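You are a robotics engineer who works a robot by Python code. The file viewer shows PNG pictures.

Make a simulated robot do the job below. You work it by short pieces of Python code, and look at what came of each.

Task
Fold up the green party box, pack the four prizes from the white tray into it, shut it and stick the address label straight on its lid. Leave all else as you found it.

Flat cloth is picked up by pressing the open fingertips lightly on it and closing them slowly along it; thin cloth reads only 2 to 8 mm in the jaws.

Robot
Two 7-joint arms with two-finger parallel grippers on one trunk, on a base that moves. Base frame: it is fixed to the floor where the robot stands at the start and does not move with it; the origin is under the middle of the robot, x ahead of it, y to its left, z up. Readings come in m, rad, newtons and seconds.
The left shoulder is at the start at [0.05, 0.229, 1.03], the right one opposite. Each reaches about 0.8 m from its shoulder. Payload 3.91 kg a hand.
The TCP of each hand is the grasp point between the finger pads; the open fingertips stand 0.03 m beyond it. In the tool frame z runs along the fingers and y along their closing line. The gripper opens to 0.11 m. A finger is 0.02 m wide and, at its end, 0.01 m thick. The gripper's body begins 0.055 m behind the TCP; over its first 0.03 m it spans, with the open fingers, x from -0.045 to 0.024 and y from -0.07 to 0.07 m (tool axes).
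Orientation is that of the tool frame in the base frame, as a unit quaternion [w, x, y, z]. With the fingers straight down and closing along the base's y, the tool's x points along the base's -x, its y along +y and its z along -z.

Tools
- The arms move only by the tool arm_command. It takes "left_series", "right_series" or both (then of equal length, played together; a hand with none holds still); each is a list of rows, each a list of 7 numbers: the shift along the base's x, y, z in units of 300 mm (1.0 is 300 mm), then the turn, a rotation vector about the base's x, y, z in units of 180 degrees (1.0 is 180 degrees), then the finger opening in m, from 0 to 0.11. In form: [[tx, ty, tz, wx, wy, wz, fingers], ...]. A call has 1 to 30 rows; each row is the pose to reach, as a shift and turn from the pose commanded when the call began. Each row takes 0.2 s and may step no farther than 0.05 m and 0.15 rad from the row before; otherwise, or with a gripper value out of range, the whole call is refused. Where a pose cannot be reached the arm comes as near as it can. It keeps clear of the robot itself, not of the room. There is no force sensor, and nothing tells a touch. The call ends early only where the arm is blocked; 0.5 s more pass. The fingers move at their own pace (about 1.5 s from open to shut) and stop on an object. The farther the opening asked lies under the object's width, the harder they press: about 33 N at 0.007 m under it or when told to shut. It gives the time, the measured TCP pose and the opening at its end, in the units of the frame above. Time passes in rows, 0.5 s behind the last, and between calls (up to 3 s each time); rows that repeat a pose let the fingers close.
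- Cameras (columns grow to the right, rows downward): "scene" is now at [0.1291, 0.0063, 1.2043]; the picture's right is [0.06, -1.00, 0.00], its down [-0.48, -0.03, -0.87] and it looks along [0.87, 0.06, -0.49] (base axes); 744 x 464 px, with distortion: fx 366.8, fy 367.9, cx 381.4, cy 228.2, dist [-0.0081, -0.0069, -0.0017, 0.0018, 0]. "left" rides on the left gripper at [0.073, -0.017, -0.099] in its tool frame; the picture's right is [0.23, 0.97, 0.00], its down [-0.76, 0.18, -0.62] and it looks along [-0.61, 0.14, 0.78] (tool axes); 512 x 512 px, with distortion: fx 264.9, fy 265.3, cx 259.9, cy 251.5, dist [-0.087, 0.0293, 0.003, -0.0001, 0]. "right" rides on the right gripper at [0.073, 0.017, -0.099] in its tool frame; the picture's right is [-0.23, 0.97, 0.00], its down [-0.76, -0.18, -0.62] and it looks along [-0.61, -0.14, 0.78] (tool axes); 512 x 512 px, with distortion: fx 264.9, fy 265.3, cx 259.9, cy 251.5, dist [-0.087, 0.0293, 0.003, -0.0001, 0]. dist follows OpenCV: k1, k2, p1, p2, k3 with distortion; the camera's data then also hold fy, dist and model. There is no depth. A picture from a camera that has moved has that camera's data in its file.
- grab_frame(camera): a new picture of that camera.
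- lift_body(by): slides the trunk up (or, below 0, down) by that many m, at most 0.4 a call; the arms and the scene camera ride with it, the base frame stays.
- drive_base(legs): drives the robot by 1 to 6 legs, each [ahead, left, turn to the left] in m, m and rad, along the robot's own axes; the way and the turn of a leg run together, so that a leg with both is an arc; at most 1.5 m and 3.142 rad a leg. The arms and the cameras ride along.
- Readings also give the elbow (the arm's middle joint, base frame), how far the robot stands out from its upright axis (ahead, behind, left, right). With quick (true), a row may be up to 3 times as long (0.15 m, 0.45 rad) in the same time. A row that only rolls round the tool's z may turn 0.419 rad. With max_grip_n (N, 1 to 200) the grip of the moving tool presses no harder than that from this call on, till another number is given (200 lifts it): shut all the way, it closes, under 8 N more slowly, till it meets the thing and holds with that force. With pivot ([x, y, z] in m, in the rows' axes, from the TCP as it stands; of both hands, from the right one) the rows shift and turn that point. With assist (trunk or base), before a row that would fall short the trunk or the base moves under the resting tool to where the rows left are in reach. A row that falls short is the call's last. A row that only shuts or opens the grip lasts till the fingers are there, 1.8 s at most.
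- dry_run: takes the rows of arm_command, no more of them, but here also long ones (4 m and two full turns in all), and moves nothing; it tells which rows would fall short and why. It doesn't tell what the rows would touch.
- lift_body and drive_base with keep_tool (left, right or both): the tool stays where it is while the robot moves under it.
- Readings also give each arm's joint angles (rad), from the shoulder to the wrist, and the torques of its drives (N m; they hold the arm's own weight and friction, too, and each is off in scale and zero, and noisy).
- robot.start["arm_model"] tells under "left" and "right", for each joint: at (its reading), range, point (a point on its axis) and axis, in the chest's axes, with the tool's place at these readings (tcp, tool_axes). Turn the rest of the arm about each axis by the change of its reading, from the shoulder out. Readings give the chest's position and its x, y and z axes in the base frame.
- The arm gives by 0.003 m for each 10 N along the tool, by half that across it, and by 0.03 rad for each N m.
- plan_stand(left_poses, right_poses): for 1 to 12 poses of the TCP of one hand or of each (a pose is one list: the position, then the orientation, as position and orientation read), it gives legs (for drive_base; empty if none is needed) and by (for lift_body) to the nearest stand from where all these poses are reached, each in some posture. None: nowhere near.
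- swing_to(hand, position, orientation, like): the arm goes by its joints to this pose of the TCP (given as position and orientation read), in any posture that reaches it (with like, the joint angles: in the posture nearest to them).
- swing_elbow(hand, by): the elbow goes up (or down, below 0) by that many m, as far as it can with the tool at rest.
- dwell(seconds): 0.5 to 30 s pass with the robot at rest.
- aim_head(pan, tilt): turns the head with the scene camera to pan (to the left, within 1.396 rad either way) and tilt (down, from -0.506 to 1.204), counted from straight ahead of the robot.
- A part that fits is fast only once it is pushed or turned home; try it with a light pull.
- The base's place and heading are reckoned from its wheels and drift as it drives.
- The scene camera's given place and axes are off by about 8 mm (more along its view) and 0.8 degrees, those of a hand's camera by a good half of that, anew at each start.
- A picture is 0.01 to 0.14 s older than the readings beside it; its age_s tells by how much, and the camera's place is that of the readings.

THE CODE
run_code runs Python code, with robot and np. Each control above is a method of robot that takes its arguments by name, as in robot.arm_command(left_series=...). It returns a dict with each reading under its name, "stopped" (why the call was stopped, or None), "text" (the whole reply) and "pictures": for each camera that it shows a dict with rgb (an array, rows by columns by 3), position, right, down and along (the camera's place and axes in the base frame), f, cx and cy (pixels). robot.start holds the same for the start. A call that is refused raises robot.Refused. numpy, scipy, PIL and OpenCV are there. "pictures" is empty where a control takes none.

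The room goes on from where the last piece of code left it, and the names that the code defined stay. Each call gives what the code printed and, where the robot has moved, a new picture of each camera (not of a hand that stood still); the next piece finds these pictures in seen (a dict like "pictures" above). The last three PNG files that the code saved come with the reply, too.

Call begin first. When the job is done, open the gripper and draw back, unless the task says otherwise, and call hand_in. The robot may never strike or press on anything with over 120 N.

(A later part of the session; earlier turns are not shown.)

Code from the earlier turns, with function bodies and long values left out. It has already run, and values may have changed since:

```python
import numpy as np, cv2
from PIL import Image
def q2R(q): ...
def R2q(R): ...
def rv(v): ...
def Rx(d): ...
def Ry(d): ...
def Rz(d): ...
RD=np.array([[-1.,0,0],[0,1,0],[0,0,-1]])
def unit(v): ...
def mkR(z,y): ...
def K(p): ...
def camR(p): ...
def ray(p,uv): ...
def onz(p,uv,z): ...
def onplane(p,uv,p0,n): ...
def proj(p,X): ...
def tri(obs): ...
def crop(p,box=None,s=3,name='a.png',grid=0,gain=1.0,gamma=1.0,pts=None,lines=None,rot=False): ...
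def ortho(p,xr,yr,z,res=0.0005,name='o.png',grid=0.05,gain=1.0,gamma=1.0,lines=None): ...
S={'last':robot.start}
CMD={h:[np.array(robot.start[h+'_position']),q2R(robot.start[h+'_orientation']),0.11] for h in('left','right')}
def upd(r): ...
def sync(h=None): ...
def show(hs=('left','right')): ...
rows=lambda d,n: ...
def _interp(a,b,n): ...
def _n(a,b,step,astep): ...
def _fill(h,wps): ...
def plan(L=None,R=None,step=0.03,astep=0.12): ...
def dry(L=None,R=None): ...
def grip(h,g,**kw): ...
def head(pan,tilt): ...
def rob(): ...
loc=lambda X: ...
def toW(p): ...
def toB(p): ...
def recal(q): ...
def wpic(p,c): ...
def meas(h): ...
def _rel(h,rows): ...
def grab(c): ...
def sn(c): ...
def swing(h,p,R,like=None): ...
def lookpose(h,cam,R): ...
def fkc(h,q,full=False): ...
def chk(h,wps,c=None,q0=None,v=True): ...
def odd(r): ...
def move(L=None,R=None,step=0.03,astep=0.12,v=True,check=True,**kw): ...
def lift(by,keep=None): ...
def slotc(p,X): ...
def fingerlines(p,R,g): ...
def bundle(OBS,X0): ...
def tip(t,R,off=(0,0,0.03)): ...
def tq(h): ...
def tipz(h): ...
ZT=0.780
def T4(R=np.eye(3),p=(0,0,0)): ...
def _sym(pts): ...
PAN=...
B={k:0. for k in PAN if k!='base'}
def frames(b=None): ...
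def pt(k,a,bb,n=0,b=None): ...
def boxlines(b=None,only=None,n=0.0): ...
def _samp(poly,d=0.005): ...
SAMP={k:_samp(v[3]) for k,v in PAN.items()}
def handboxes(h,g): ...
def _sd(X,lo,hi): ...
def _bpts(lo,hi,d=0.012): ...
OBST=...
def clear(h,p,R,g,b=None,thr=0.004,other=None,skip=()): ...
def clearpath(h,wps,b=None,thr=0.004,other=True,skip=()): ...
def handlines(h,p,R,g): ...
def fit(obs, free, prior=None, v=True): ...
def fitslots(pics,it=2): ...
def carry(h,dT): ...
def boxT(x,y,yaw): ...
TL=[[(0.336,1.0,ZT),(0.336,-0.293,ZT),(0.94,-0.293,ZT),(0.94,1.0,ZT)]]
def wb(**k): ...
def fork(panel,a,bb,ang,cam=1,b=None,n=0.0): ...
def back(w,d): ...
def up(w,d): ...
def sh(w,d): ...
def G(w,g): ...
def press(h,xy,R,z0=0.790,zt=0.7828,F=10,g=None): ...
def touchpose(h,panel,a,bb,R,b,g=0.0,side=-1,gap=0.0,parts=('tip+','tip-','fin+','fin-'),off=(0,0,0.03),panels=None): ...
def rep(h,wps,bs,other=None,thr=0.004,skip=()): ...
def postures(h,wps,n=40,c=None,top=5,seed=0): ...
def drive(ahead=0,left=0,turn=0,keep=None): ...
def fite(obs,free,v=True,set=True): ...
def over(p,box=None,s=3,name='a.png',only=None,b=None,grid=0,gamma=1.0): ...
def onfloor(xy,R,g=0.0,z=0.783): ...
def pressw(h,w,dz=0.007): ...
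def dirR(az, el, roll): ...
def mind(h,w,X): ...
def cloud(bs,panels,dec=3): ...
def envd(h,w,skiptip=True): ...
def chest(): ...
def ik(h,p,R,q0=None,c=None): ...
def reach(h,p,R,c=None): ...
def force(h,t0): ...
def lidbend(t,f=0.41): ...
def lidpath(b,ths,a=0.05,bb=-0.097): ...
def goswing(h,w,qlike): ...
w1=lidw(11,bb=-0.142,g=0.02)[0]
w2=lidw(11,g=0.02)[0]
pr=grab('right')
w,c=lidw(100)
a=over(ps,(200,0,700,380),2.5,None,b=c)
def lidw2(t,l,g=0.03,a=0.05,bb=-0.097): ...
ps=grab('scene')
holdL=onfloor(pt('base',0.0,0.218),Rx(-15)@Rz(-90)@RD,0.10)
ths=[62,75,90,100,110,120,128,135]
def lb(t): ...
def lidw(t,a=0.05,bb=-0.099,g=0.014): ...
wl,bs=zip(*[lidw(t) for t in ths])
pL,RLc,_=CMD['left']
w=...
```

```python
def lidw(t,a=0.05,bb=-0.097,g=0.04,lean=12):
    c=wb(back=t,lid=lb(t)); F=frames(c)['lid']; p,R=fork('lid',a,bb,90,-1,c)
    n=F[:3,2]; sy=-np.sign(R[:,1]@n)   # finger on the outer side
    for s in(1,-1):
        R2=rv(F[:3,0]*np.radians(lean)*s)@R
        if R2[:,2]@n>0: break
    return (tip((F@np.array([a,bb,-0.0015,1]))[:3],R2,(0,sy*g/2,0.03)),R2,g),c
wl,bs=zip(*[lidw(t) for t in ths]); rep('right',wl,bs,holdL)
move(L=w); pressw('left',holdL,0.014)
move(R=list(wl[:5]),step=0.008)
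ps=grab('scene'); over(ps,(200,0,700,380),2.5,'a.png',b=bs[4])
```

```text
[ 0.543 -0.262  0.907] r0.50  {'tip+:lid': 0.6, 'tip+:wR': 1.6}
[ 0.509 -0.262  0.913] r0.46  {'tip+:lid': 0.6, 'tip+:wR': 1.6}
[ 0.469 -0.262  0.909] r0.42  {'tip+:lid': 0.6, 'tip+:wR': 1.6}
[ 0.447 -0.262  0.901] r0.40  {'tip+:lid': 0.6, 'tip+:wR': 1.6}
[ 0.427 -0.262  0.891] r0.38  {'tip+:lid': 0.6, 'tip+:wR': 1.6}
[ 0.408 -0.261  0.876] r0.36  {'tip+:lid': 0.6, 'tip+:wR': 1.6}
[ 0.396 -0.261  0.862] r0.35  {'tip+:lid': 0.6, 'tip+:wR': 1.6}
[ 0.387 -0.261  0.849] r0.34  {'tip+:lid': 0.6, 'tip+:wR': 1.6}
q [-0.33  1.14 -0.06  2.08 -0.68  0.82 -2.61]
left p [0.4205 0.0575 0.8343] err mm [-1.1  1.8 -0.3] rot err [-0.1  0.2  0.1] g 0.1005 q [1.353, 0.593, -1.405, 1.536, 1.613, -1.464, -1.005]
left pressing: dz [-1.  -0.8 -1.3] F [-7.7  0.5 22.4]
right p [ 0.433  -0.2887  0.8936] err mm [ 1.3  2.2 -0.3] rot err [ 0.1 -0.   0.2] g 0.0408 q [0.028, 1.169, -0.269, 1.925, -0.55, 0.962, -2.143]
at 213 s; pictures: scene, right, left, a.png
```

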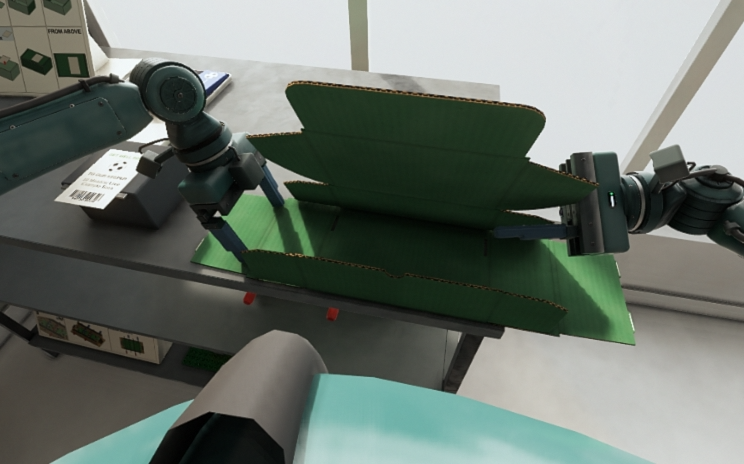

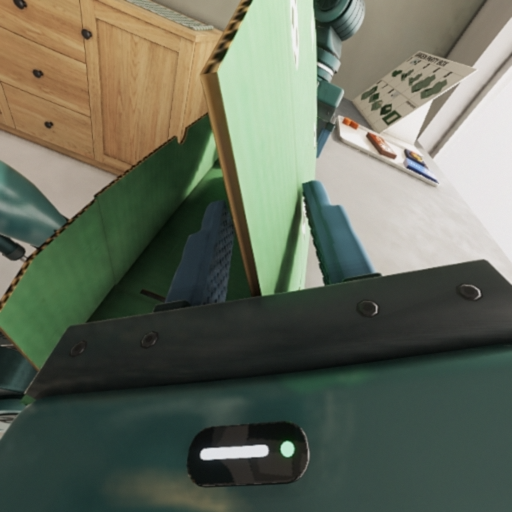

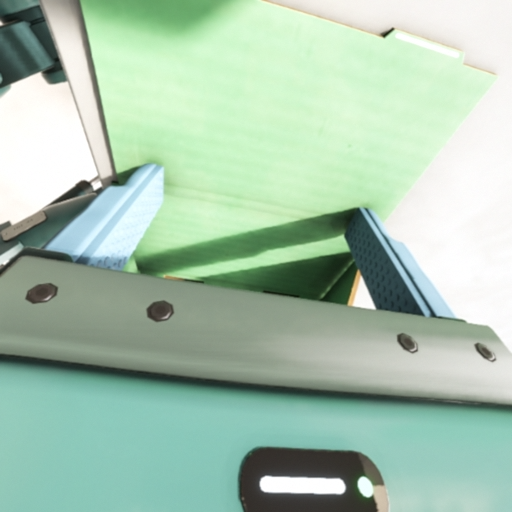

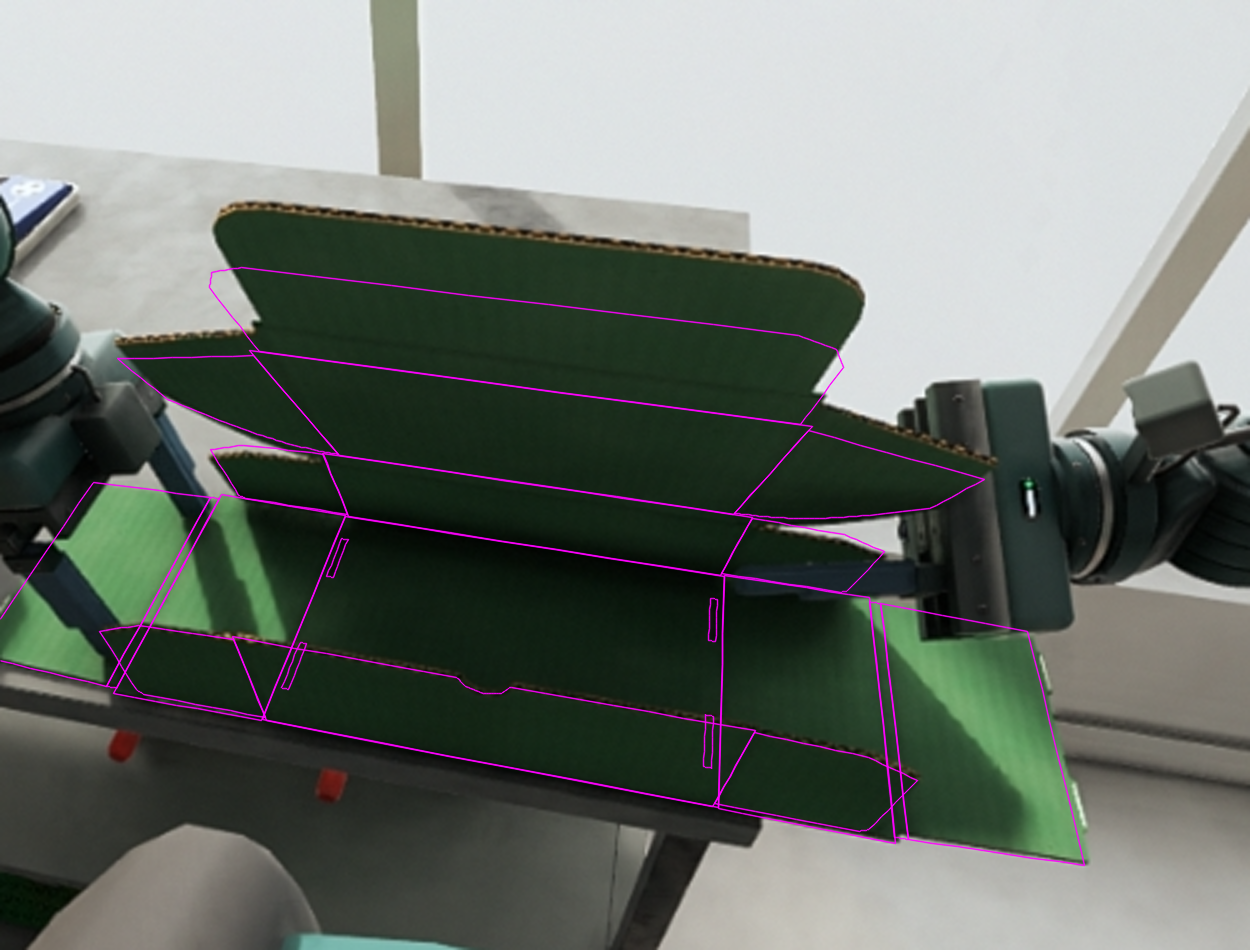

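```python
move(R=[lidw(t)[0] for t in(120,125,130)],step=0.006)
c=wb(back=133,lid=6); ps=grab('scene'); over(ps,(200,100,700,380),3,'a.png',b=c,grid=20)
move(R=[lidw(t)[0] for t in(120,110,100,90,80)]+[lidw2(88,0,0.05)],step=0.008)
B.update(back=89,lid=0); ps=grab('scene'); over(ps,(200,0,700,380),3,'b.png',grid=20)
```

```text
right p [ 0.3955 -0.2914  0.8636] err mm [-1.2 -0.6 -0.2] rot err [ 0.1 -0.2 -0.1] g 0.0409 q [-0.272, 1.173, -0.096, 2.061, -0.628, 0.838, -2.543]
right p [ 0.5011 -0.2886  0.9135] err mm [-0.5 -1.1  0.1] rot err [ 0.  -0.2 -0. ] g 0.0504 q [0.209, 1.138, -0.393, 1.789, -0.401, 0.855, -1.609]
at 219 s; pictures: scene, right, a.png, b.png
```

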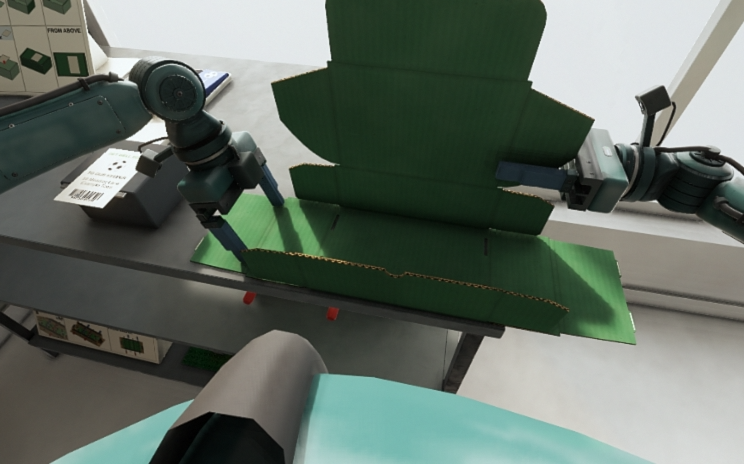

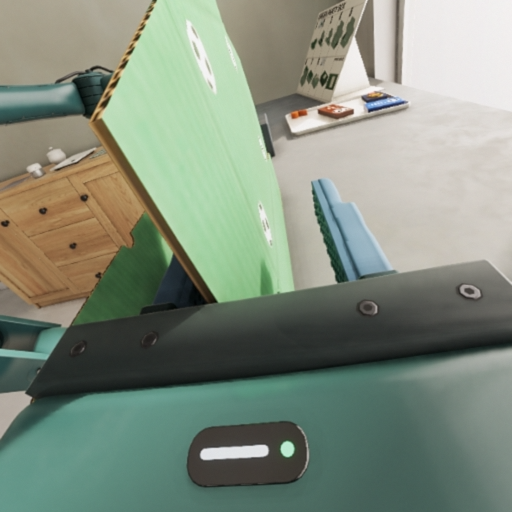

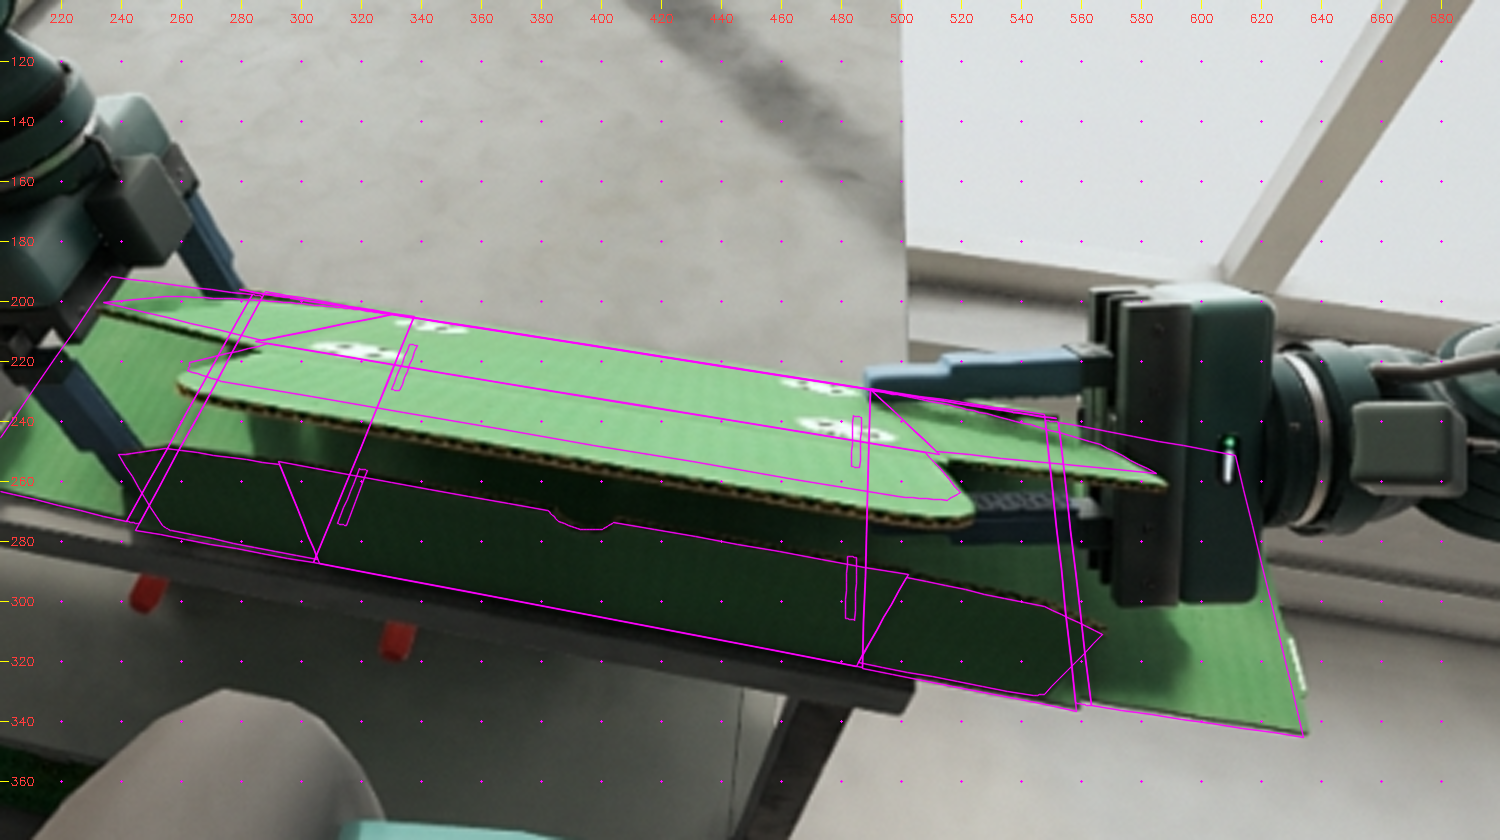

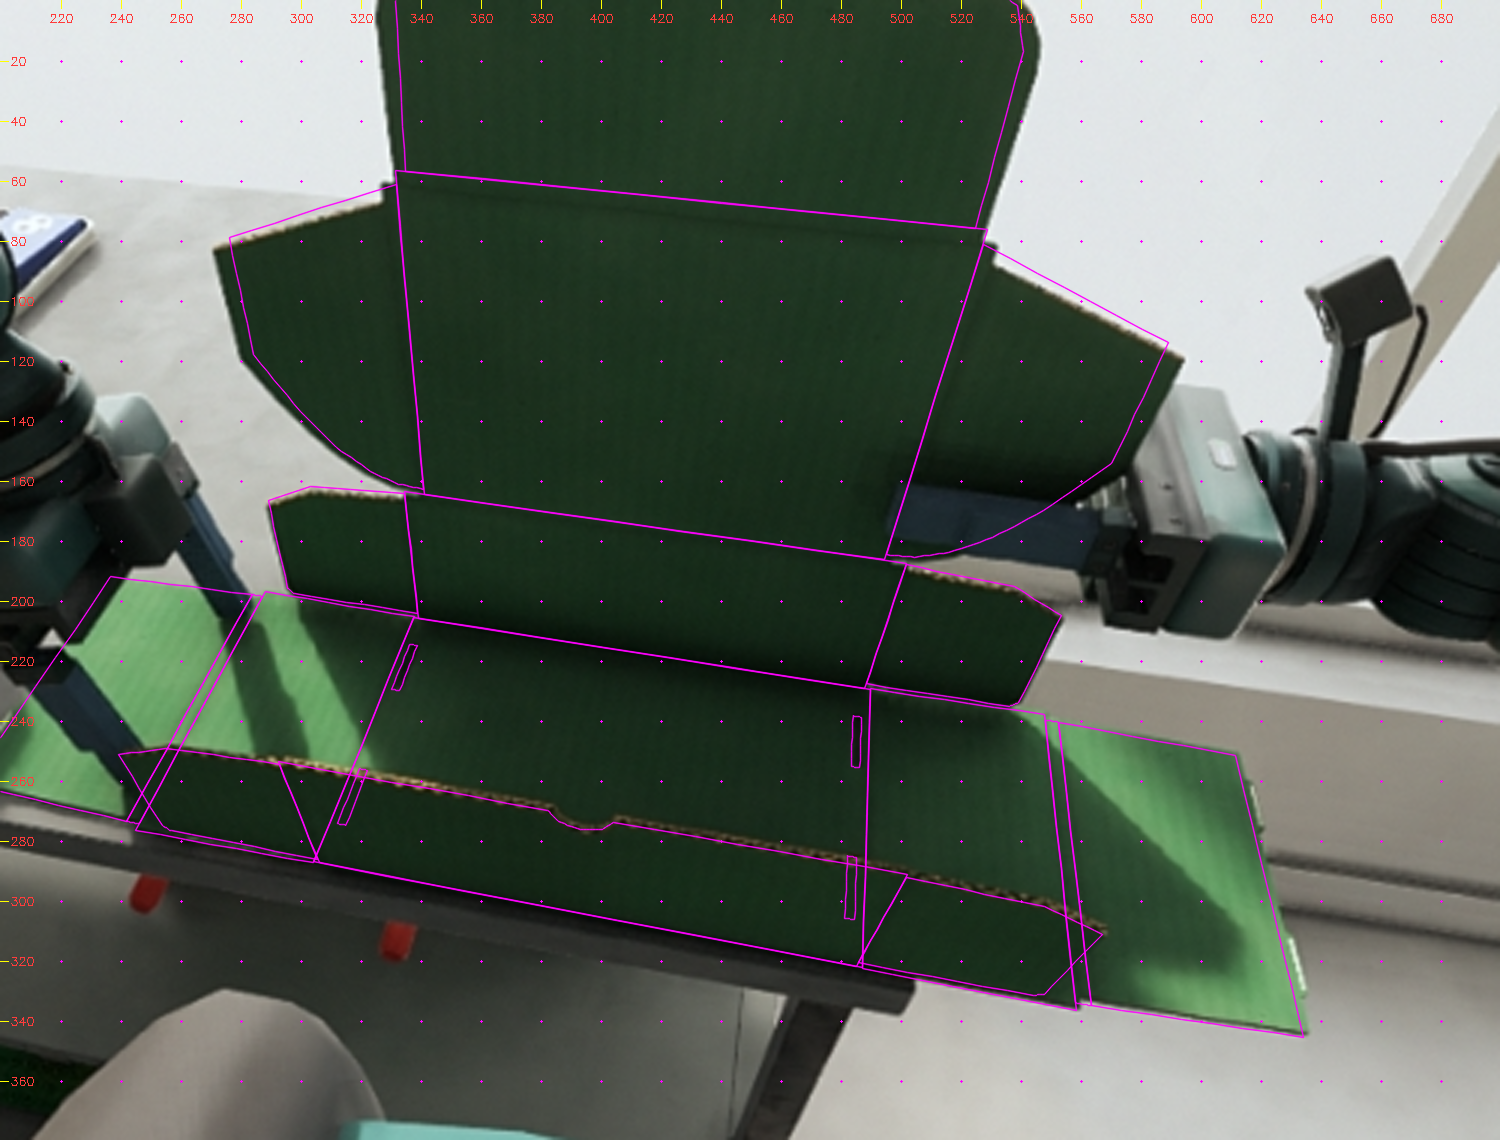

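```python
fite([(ps,('lid',0.148,0.105),(327,61)),(ps,('lid',0.148,-0.105),(532,81)),(ps,('eBR',0.071,0.065),(554,205.5)),(ps,('eBL',0.071,-0.065),(289,167)),(ps,('eFR',0.071,-0.065),(569,310)),(ps,('front',0.083,0.012),(405,272.5))],['back','lid','front'])
move(R=[back(CMD['right'],0.10),G(sh(back(CMD['right'],0.11),[-0.03,0,0.02]),0.0)])
# front wall, a little more
R1=dirR(65,45,0); thf=[85,95,105,115,125,133]; bsf=[wb(front=t) for t in thf]
wf=[touchpose('right','front',0.062,0.085,R1,b) for b in bsf]; rep('right',wf,bsf,tuple(CMD['left']))
def earpath(h,ear,phis,Rs,a=0.05,z=0.025):
    sg=1 if ear in('eFL','eBR') else -1; bs=[wb(**{ear:t}) for t in phis]
    return [touchpose(h,ear,a,sg*z,R,b) for R,b in zip(Rs,bs)],bs
phis=[0,15,30,45,60,75,90,105,118,130]
we,bse=earpath('right','eBR',phis,[dirR(np.interp(t,[0,60,130],[92,90,75]),35,0) for t in phis]); rep('right',we,bse,tuple(CMD['left']),thr=0.008)
```

```text
{'back': 90.4403, 'lid': 2.2231, 'front': 85.3855} res [ 1.   0.  -2.8  0.7 -0.6  0.  -0.6 -0.1 -2.   0.1 -0.8 -0.1]
right p [ 0.4729 -0.3949  0.9338] err mm [1.5 2.6 0.4] rot err [-0.2  0.1  0.2] g 0.0001 q [-0.627, 1.349, 0.353, 1.794, -0.124, 1.087, -1.796]
[ 0.326 -0.245  0.842] r0.16 IK55 {'tip+:front': 0.9, 'fin+:front': 0.0}
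[ 0.339 -0.245  0.844] r0.17 IK46 {'tip+:front': 0.1, 'fin+:front': 2.1}
[ 0.351 -0.245  0.844] r0.18 IK38 {'tip+:front': 0.1}
[ 0.362 -0.245  0.842] r0.19 IK29 {'tip+:front': 0.0}
[ 0.372 -0.245  0.838] r0.20 IK21 {'tip+:front': 0.0}
[ 0.38  -0.245  0.834] r0.21 IK14 {'tip+:front': 0.1}
q [-1.15  1.8   0.71  2.51 -2.37  0.54  0.71]
[ 0.514 -0.325  0.807] r0.43  {'tip-:eBR': 5.2, 'fin-:eBR': 0.0}
[ 0.496 -0.327  0.806] r0.41  {'tip-:eBR': 0.7, 'fin-:eBR': 0.1}
[ 0.483 -0.325  0.806] r0.40  {'tip-:eBR': 0.0, 'fin-:eBR': 4.4}
[ 0.469 -0.318  0.806] r0.38  {'tip+:eBR': 5.9, 'tip-:eBR': 0.1, 'fin-:eBR': 7.1}
[ 0.459 -0.31   0.806] r0.37  {'tip+:eBR': 5.1, 'tip-:eBR': 0.0, 'cam:wR': 4.7}
[ 0.451 -0.297  0.806] r0.35  {'tip+:eBR': 2.8, 'tip-:eBR': 0.0, 'cam:wR': -0.4}
[ 0.447 -0.283  0.806] r0.34  {'tip+:eBR': 1.0, 'tip-:eBR': 0.0, 'cam:wR': 6.0}
[ 0.446 -0.27   0.806] r0.33  {'tip+:eBR': 0.0, 'tip-:eBR': 0.9}
[ 0.449 -0.259  0.806] r0.32  {'tip+:eBR': 0.0, 'tip-:eBR': 2.2}
[ 0.452 -0.251  0.806] r0.31  {'tip+:eBR': 0.1, 'tip-:eBR': 4.2, 'cam:wR': 7.1}
q [-1.04  1.91  0.42  2.19  0.07  0.01 -1.91]
at 221 s; pictures: scene, right
```

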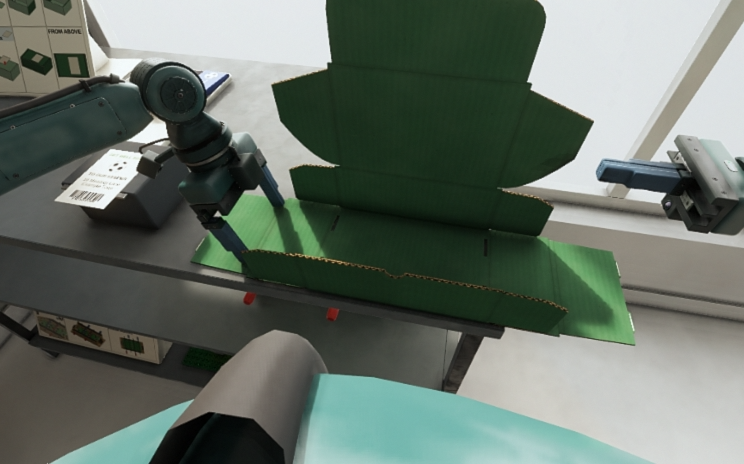

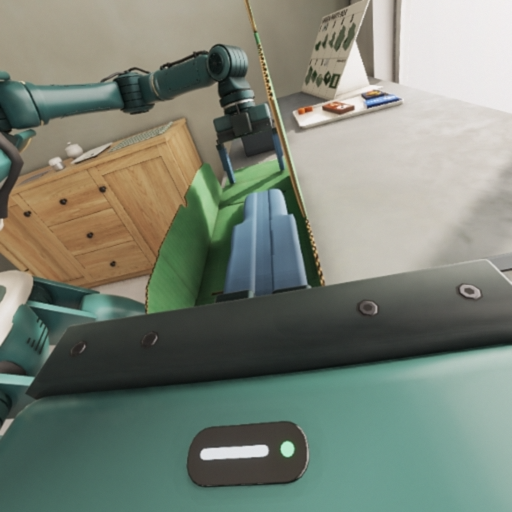

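```python
move(L=[up(CMD['left'],0.05),sh(CMD['left'],[0,0.04,0.17])],R=[sh(CMD['right'],[0,-0.06,0.03])])
drive(-0.06,0.02,0); drive(0,0,-np.radians(20)); drive(0,0.04,0)
head(0,0.8)
ps=grab('scene'); crop(ps,(140,0,660,340),3,'a.png',lines=boxlines()+TL,grid=20); show()
```

```text
left p [0.4194 0.0984 0.9718] err mm [-2.2  2.6  0.1] rot err [-0.1  0.1  0.1] g 0.1005 q [1.573, 0.63, -1.297, 1.461, 1.778, -1.719, -1.045]
right p [ 0.4735 -0.4564  0.964 ] err mm [2.1 1.1 0.6] rot err [-0.1  0.1 -0.1] g 0.0001 q [-0.759, 1.241, 0.668, 1.707, -0.229, 1.285, -1.621]
chest [-0.0651 -0.2199  1.0697] heading 0.352
chest [-0.0649 -0.22    1.0697] heading -0.0050000000000000044
chest [-0.0644 -0.1794  1.0684] heading 0.0
left p [ 0.441  -0.0302  0.9713] err mm [0.  0.  0.1] rot err [0. 0. 0.] g 0.1005 q [1.573, 0.63, -1.297, 1.461, 1.778, -1.719, -1.045]
right p [ 0.2962 -0.5698  0.9631] err mm [ 0.   0.1 -0.1] rot err [ 0.1  0.1 -0. ] g 0.0001 q [-0.759, 1.243, 0.667, 1.707, -0.229, 1.285, -1.621]
at 233 s; pictures: scene, right, left, a.png
```

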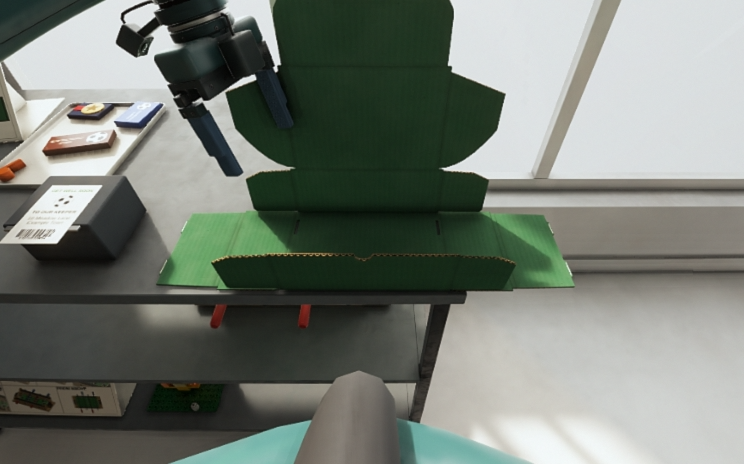

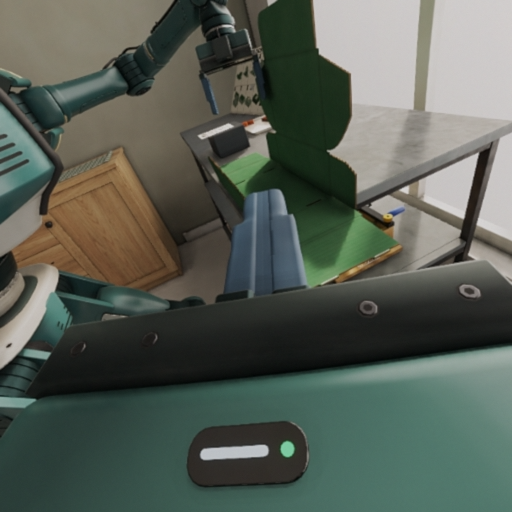

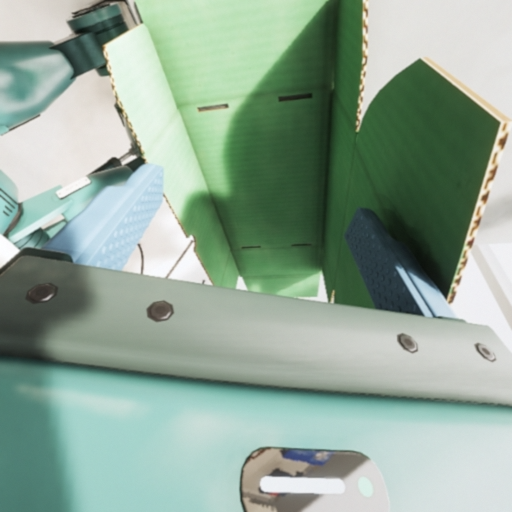

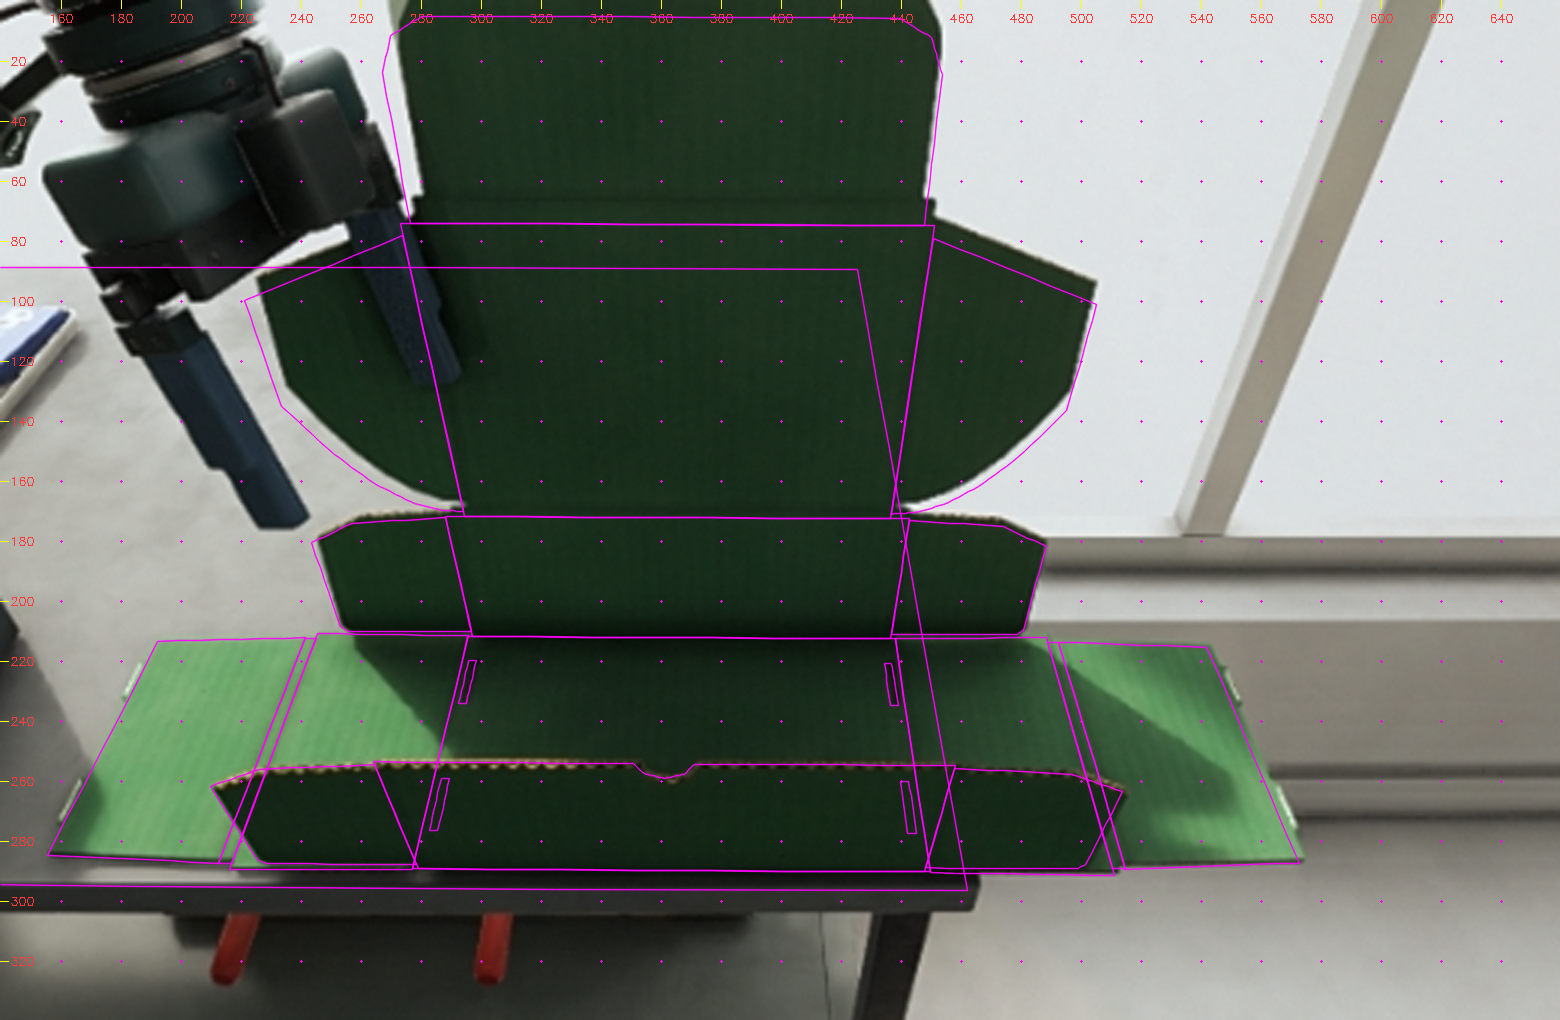

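```python
move(L=[sh(CMD['left'],[-0.03,0.02,0]),sh(CMD['left'],[-0.025,0.07,0.0])])
ps=grab('scene'); pl=grab('left'); fitslots([pl]); crop(ps,(140,0,660,340),3,'a.png',lines=boxlines()+TL,grid=20); over(pl,(0,0,512,330),3,'b.png',grid=20)
```

```text
left p [0.4141 0.0413 0.9734] err mm [-2.   1.5  2.2] rot err [-0.1  0.1 -0. ] g 0.1005 q [1.538, 0.84, -1.246, 1.587, 1.805, -1.765, -1.119]
{'x': 0.422, 'y': -0.1634, 'yaw': 0.8923} res [ 0.3 -0.1 -0.3 -0. ]
at 234 s; pictures: scene, left, a.png, b.png
```

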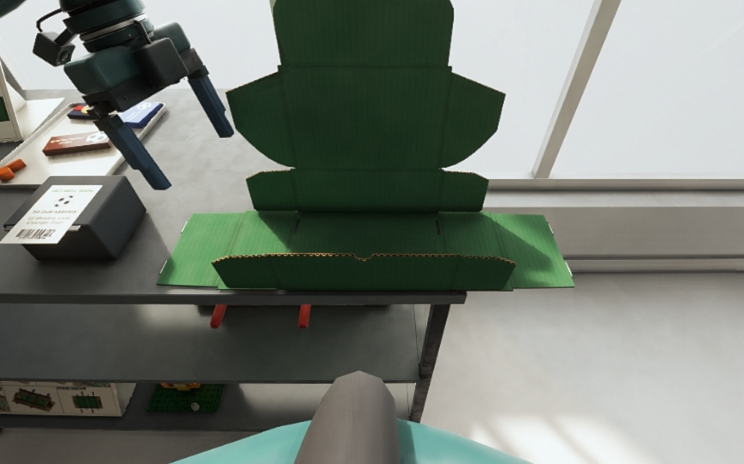

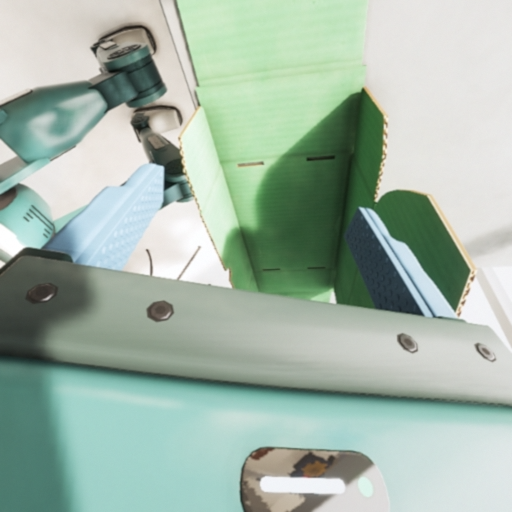

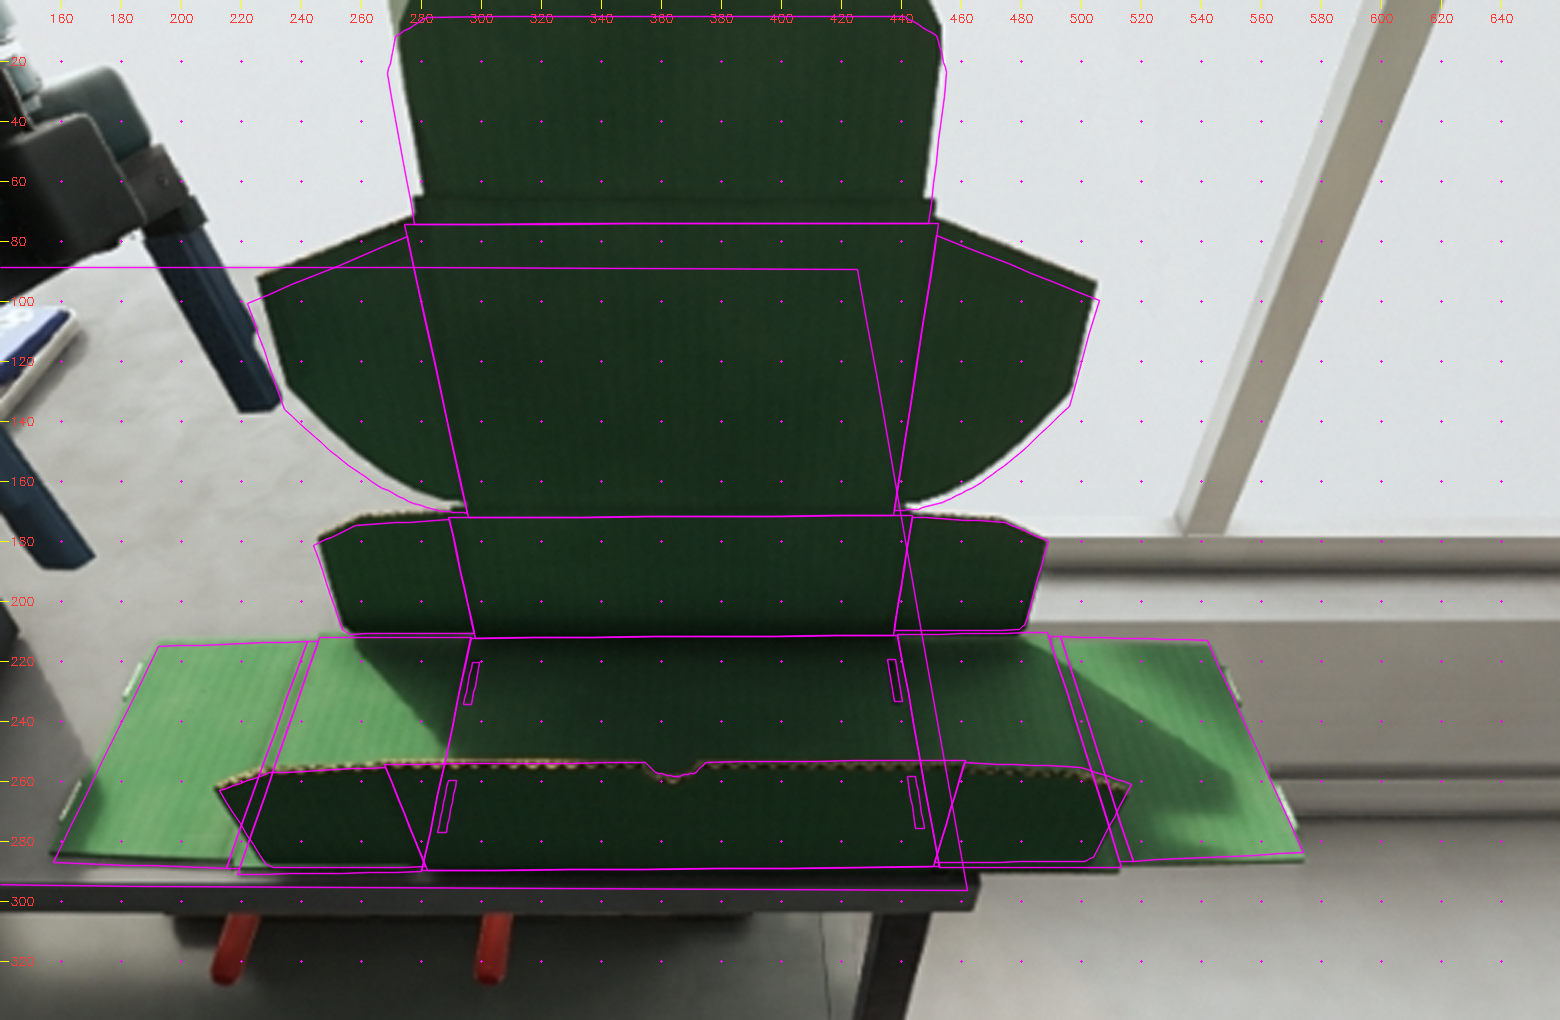

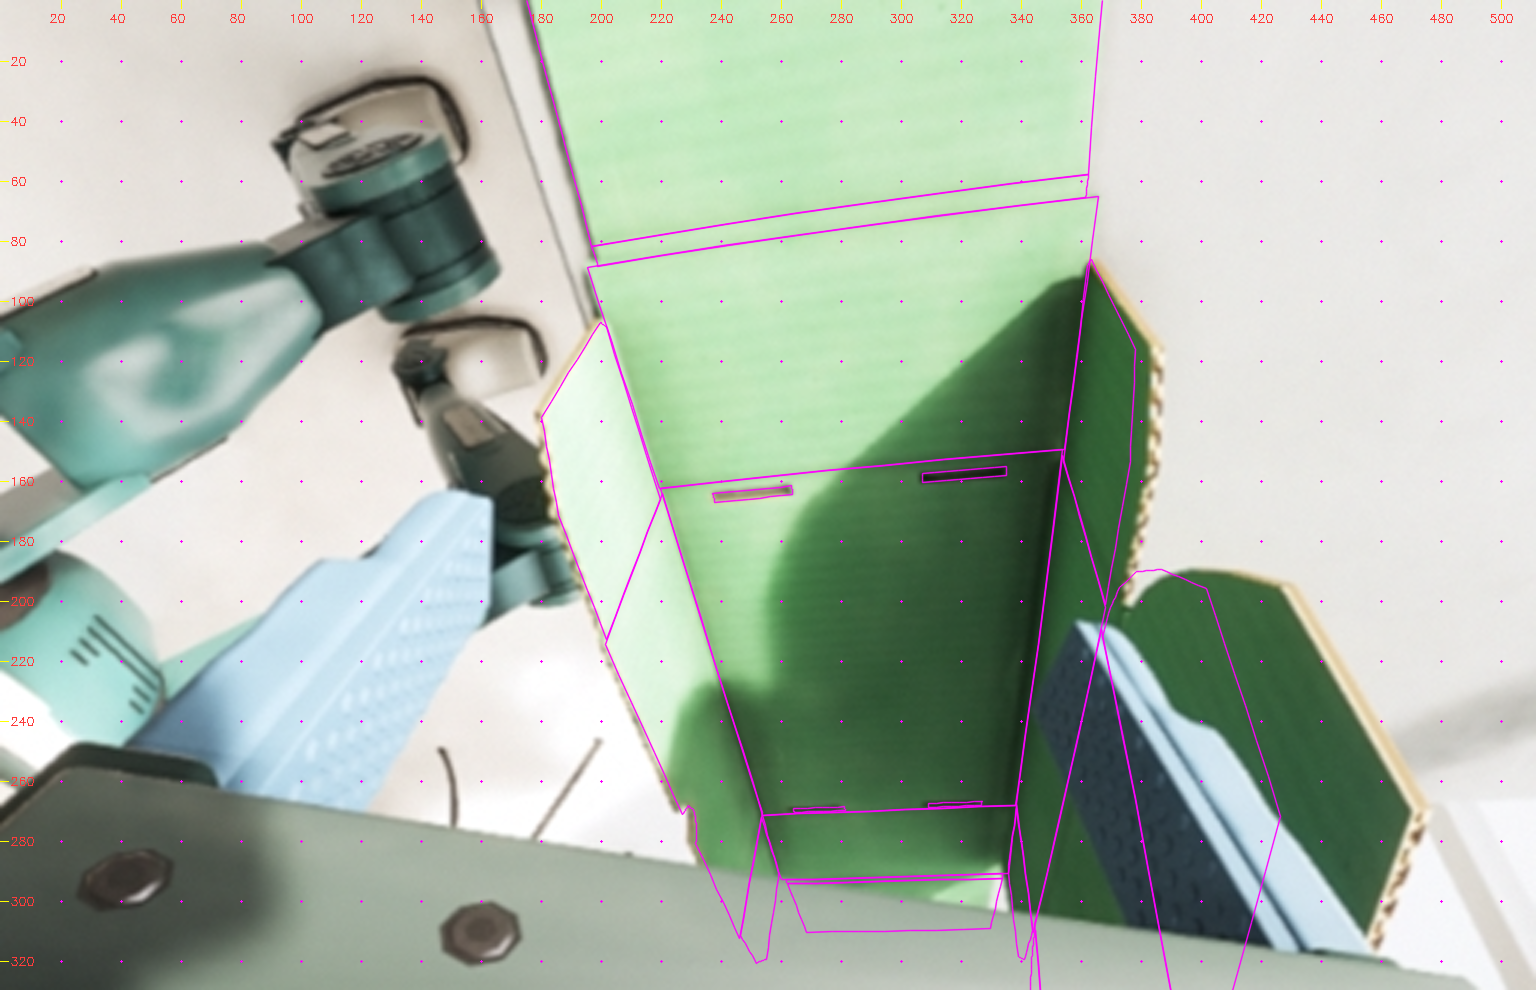

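```python
obs=[(ps,('iL',0.08,0.0705),(156.5,284)),(ps,('iL',0.08,-0.0705),(192,213.5)),(ps,('iR',0.08,0.0705),(542,214.5)),(ps,('iR',0.08,-0.0705),(574,286.5)),
(ps,('lid',0.148,0.105),(277,65.5)),(ps,('lid',0.148,-0.105),(451,66)),(ps,('eBL',0.071,-0.065),(245.5,179)),(ps,('eBR',0.071,0.065),(488.5,180.5)),(ps,('eFL',0.071,0.065),(210.5,261.5)),(ps,('eFR',0.071,-0.065),(515,263)),
(pl,('wL',0.072,-0.115),(474,268)),(pl,('eBL',0.047,-0.0775),(386,116)),(pl,('eFL',0.071,0.065),(179.5,138)),(pl,('base',-0.0403,0.111,0.0015),(250.5,164)),(pl,('base',0.0403,0.111,0.0015),(321,157.5))]
fite(obs,['x','y','yaw','back','lid','front'])
OBST['table']=((0.340,-0.298,0.755),(0.94,1.03,ZT))
holdL=onfloor(pt('base',0.0,0.218),Rx(-15)@Rz(-90)@RD,0.10)
R1=dirR(55,45,0); thf=[85,95,105,115,125,134]; bsf=[wb(front=t) for t in thf]
wf=[touchpose('right','front',0.062,0.075,R1,b) for b in bsf]; rep('right',wf,bsf,holdL)
we,bse=earpath('right','eBR',phis,[dirR(np.interp(t,[0,60,130],[92,88,72]),25,0) for t in phis],z=0.03); rep('right',we,bse,holdL,thr=0.008)
we2,bse2=earpath('right','eFR',phis,[dirR(np.interp(t,[0,60,130],[85,90,95]),25,0) for t in phis],z=0.03)
res=postures('right',[up(wf[0],0.08)]+wf+[up(we[5],0.1)]+we+[up(we2[0],0.1)]+we2,60,top=8); show(['right'])
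```

```text
{'x': 0.4211, 'y': -0.1588, 'yaw': 0.6378, 'back': 83.7851, 'lid': 3.9146, 'front': 86.071} res [-2.6  2.8 -2.1  1.4 -2.3 -0.7 -2.8 -1.4 -2.5  1.5 -4.5  0.8 -2.8 -0.5 -3.2 -2.6 -1.5  1.2 -2.2 -1.5  0.1 -4.   2.8 31.5 -0.8 -5.  -1.1 -3.2 -0.4
 -3.2]
[ 0.327 -0.235  0.842] r0.27  {'tip+:front': 0.0, 'fin+:front': 1.8}
[ 0.338 -0.235  0.844] r0.28  {'tip+:front': 0.1}
[ 0.351 -0.235  0.844] r0.29  {'tip+:front': 0.1}
[ 0.364 -0.234  0.841] r0.30  {'tip+:front': 0.0}
[ 0.374 -0.234  0.837] r0.31  {'tip+:front': 0.1}
[ 0.383 -0.234  0.832] r0.32  {'tip+:front': 0.0}
q [-1.14  2.45  0.77  2.16 -2.46  0.33  1.13]
[ 0.521 -0.322  0.809] r0.58 IK72 {'tip-:eBR': 6.3, 'fin-:eBR': 0.0}
[ 0.503 -0.325  0.811] r0.56 IK59 {'tip-:eBR': 1.8, 'fin-:eBR': 0.0}
[ 0.487 -0.322  0.813] r0.54 IK48 {'tip+:eBR': 7.5, 'tip-:eBR': 0.1, 'fin-:eBR': 2.0}
[ 0.475 -0.317  0.814] r0.52 IK40 {'tip+:eBR': 7.4, 'tip-:eBR': 0.0}
[ 0.464 -0.306  0.815] r0.51 IK33 {'tip+:eBR': 4.6, 'tip-:eBR': 0.0}
[ 0.456 -0.294  0.816] r0.49 IK25 {'tip+:eBR': 2.9, 'tip-:eBR': 0.1}
[ 0.452 -0.28   0.817] r0.47 IK21 {'tip+:eBR': 1.7, 'tip-:eBR': 0.1}
[ 0.452 -0.265  0.817] r0.46 IK21 {'tip+:eBR': 0.0, 'tip-:eBR': 0.0}
[ 0.455 -0.255  0.816] r0.45 IK22 {'tip+:eBR': 0.1, 'tip-:eBR': 1.7}
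[ 0.459 -0.246  0.816] r0.44 IK25 {'tip+:eBR': 0.0, 'tip-:eBR': 3.1}
q [-1.15  2.57  0.46  1.76  1.09  0.5  -2.61]
margin 0.11 [ 1.87  0.96 -1.85  2.4  -1.95  0.75  0.68] -> [ 1.25  0.87 -1.63  1.61 -0.55  0.83 -1.58] elbow [ 0.17 -0.65  1.12] 0.98
margin 0.11 [ 1.81  0.97 -1.79  2.4  -1.95  0.78  0.67] -> [ 1.23  0.87 -1.61  1.61 -0.57  0.84 -1.57] elbow [ 0.17 -0.65  1.11] 0.98
margin 0.11 [ 1.64  0.98 -1.61  2.4  -1.95  0.87  0.62] -> [ 1.16  0.87 -1.5   1.61 -0.65  0.87 -1.52] elbow [ 0.17 -0.65  1.08] 0.97
margin 0.11 [ 1.66  0.98 -1.63  2.4  -1.95  0.86  0.62] -> [ 1.17  0.87 -1.52  1.61 -0.64  0.86 -1.52] elbow [ 0.17 -0.65  1.08] 0.98
margin 0.11 [ 1.53  0.98 -1.49  2.4  -1.95  0.93  0.59] -> [ 1.1   0.86 -1.42  1.61 -0.72  0.89 -1.47] elbow [ 0.17 -0.65  1.06] 0.97
margin 0.11 [ 1.42  0.97 -1.37  2.4  -1.96  0.99  0.56] -> [ 1.03  0.85 -1.32  1.61 -0.79  0.93 -1.43] elbow [ 0.18 -0.65  1.04] 0.96
margin 0.11 [ 1.24  0.94 -1.17  2.4  -1.97  1.09  0.51] -> [ 0.91  0.83 -1.14  1.61 -0.91  0.99 -1.36] elbow [ 0.18 -0.65  1.01] 0.94
margin 0.11 [ 1.06  0.88 -0.98  2.4  -1.99  1.21  0.45] -> [ 0.79  0.78 -0.96  1.61 -1.04  1.07 -1.3 ] elbow [ 0.17 -0.64  0.98] 0.91
right p [ 0.2962 -0.5697  0.9632] err mm [0.  0.2 0. ] rot err [ 0.1 -0.   0.1] g 0.0001 q [-0.759, 1.243, 0.667, 1.707, -0.229, 1.285, -1.621]
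at 234 s; pictures: none, as the robot has not moved
```

```python
obs[11]=(pl,('eBL',0.071,-0.065),(386,116))
fite(obs,['x','y','yaw','back','lid','front'])
holdL=onfloor(pt('base',0.0,0.218),Rx(-15)@Rz(-90)@RD,0.10)
thf=[86,95,105,115,125,133]; bsf=[wb(front=t) for t in thf]
wf=[touchpose('right','front',0.062,0.075,R1,b) for b in bsf]
w=[up(holdL,0.1),up(holdL,0.02)]; clearpath('left',w); move(L=w); pressw('left',holdL,0.014)
goswing('right',(np.array([0.36,-0.47,0.99]),dirR(55,45,0)),[1.6,1.1,-1.6,2.2,-1.7,0.8,0.4])
app=[sh(wf[0],[-0.0,-0.03,0.07]),sh(wf[0],[-0.012,0,0.01])]; clearpath('right',app); dry(R=app+wf)
```

```text
{'x': 0.4212, 'y': -0.1624, 'yaw': 0.2107, 'back': 86.7211, 'lid': -1.3613, 'front': 84.8443} res [ 0.3  1.5  0.8  0.5  0.6  0.2 -0.1 -0.2  1.3  0.6 -1.2  0.5 -0.4  0.1  0.1 -0.9  0.9  1.2  0.7  0.2  0.1  1.1 -0.2 -0.8  0.6 -1.8  0.2 -0.9  0.4
 -0.3]
left clear: {}
left p [0.4206 0.0548 0.8363] err mm [0.2 1.  1.7] rot err [-0.2  0.1 -0.1] g 0.1005 q [1.285, 0.927, -1.339, 1.658, 1.602, -1.415, -0.871]
left pressing: dz [-1.3  0.2 -0.3] F [-5.6  0.2 21.8]
ik [ 1.68  1.51 -1.5   2.05 -1.14  1.01 -0.49] 0.0001
right p [ 0.3583 -0.4702  0.992 ] err mm [-1.7 -0.2  2. ] rot err [ 0.1 -0.3 -0.2] g 0.0001 q [1.185, 1.51, -1.002, 2.063, -1.171, 1.025, -0.475]
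right clear: {}
every row is in reach
at 244 s; pictures: scene, right, left
```

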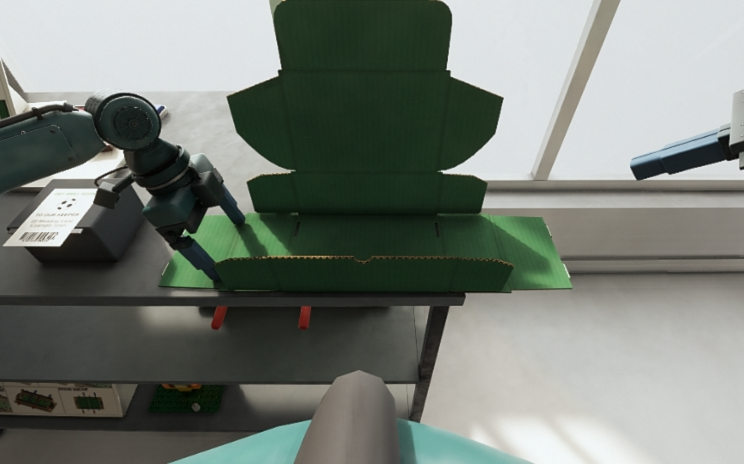

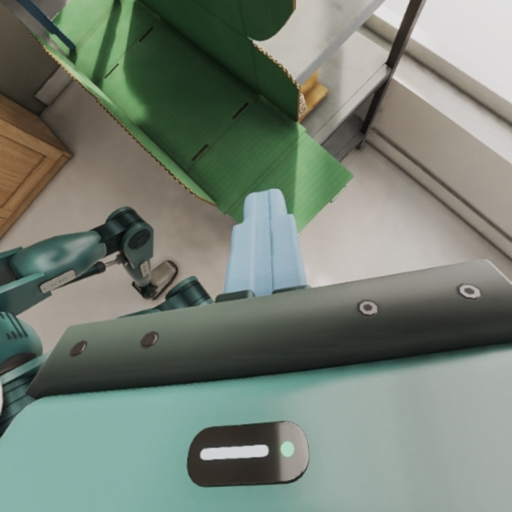

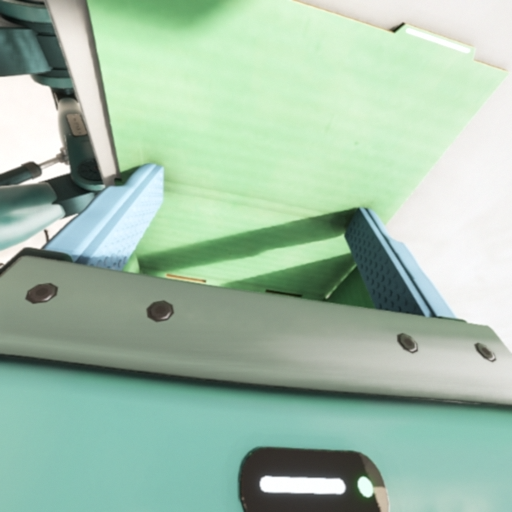

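```python
thf=[86,95,105,115,125,135]; bsf=[wb(front=t) for t in thf]
wf=[touchpose('right','front',0.062,0.075,R1,b) for b in bsf]
move(R=app,step=0.02); move(R=wf,step=0.006)
pa=grab('right'); over(pa,(0,0,512,330),2.5,'a.png',b=bsf[-1])
move(R=wf[-2::-1]+app[::-1],step=0.008)
pr=grab('right'); B['front']=89; over(pr,(0,0,512,330),3,'b.png',grid=20)
```

```text
right p [ 0.3036 -0.2549  0.8753] err mm [0.2 0.1 1.7] rot err [ 0.  -0.2 -0.2] g 0.0001 q [0.997, 0.963, -1.248, 2.407, -2.246, 0.983, 0.492]
right p [ 0.3697 -0.2565  0.8538] err mm [-1.  -1.6  0.8] rot err [-0.  -0.1 -0.2] g 0.0001 q [1.037, 0.89, -1.276, 2.149, -2.133, 0.881, 0.307]
right p [ 0.3178 -0.2849  0.9335] err mm [ 2.4  0.2 -0.1] rot err [-0.2 -0.1 -0.3] g 0.0001 q [1.148, 1.07, -1.148, 2.405, -1.941, 1.007, 0.38]
at 256 s; pictures: scene, right, a.png, b.png
```

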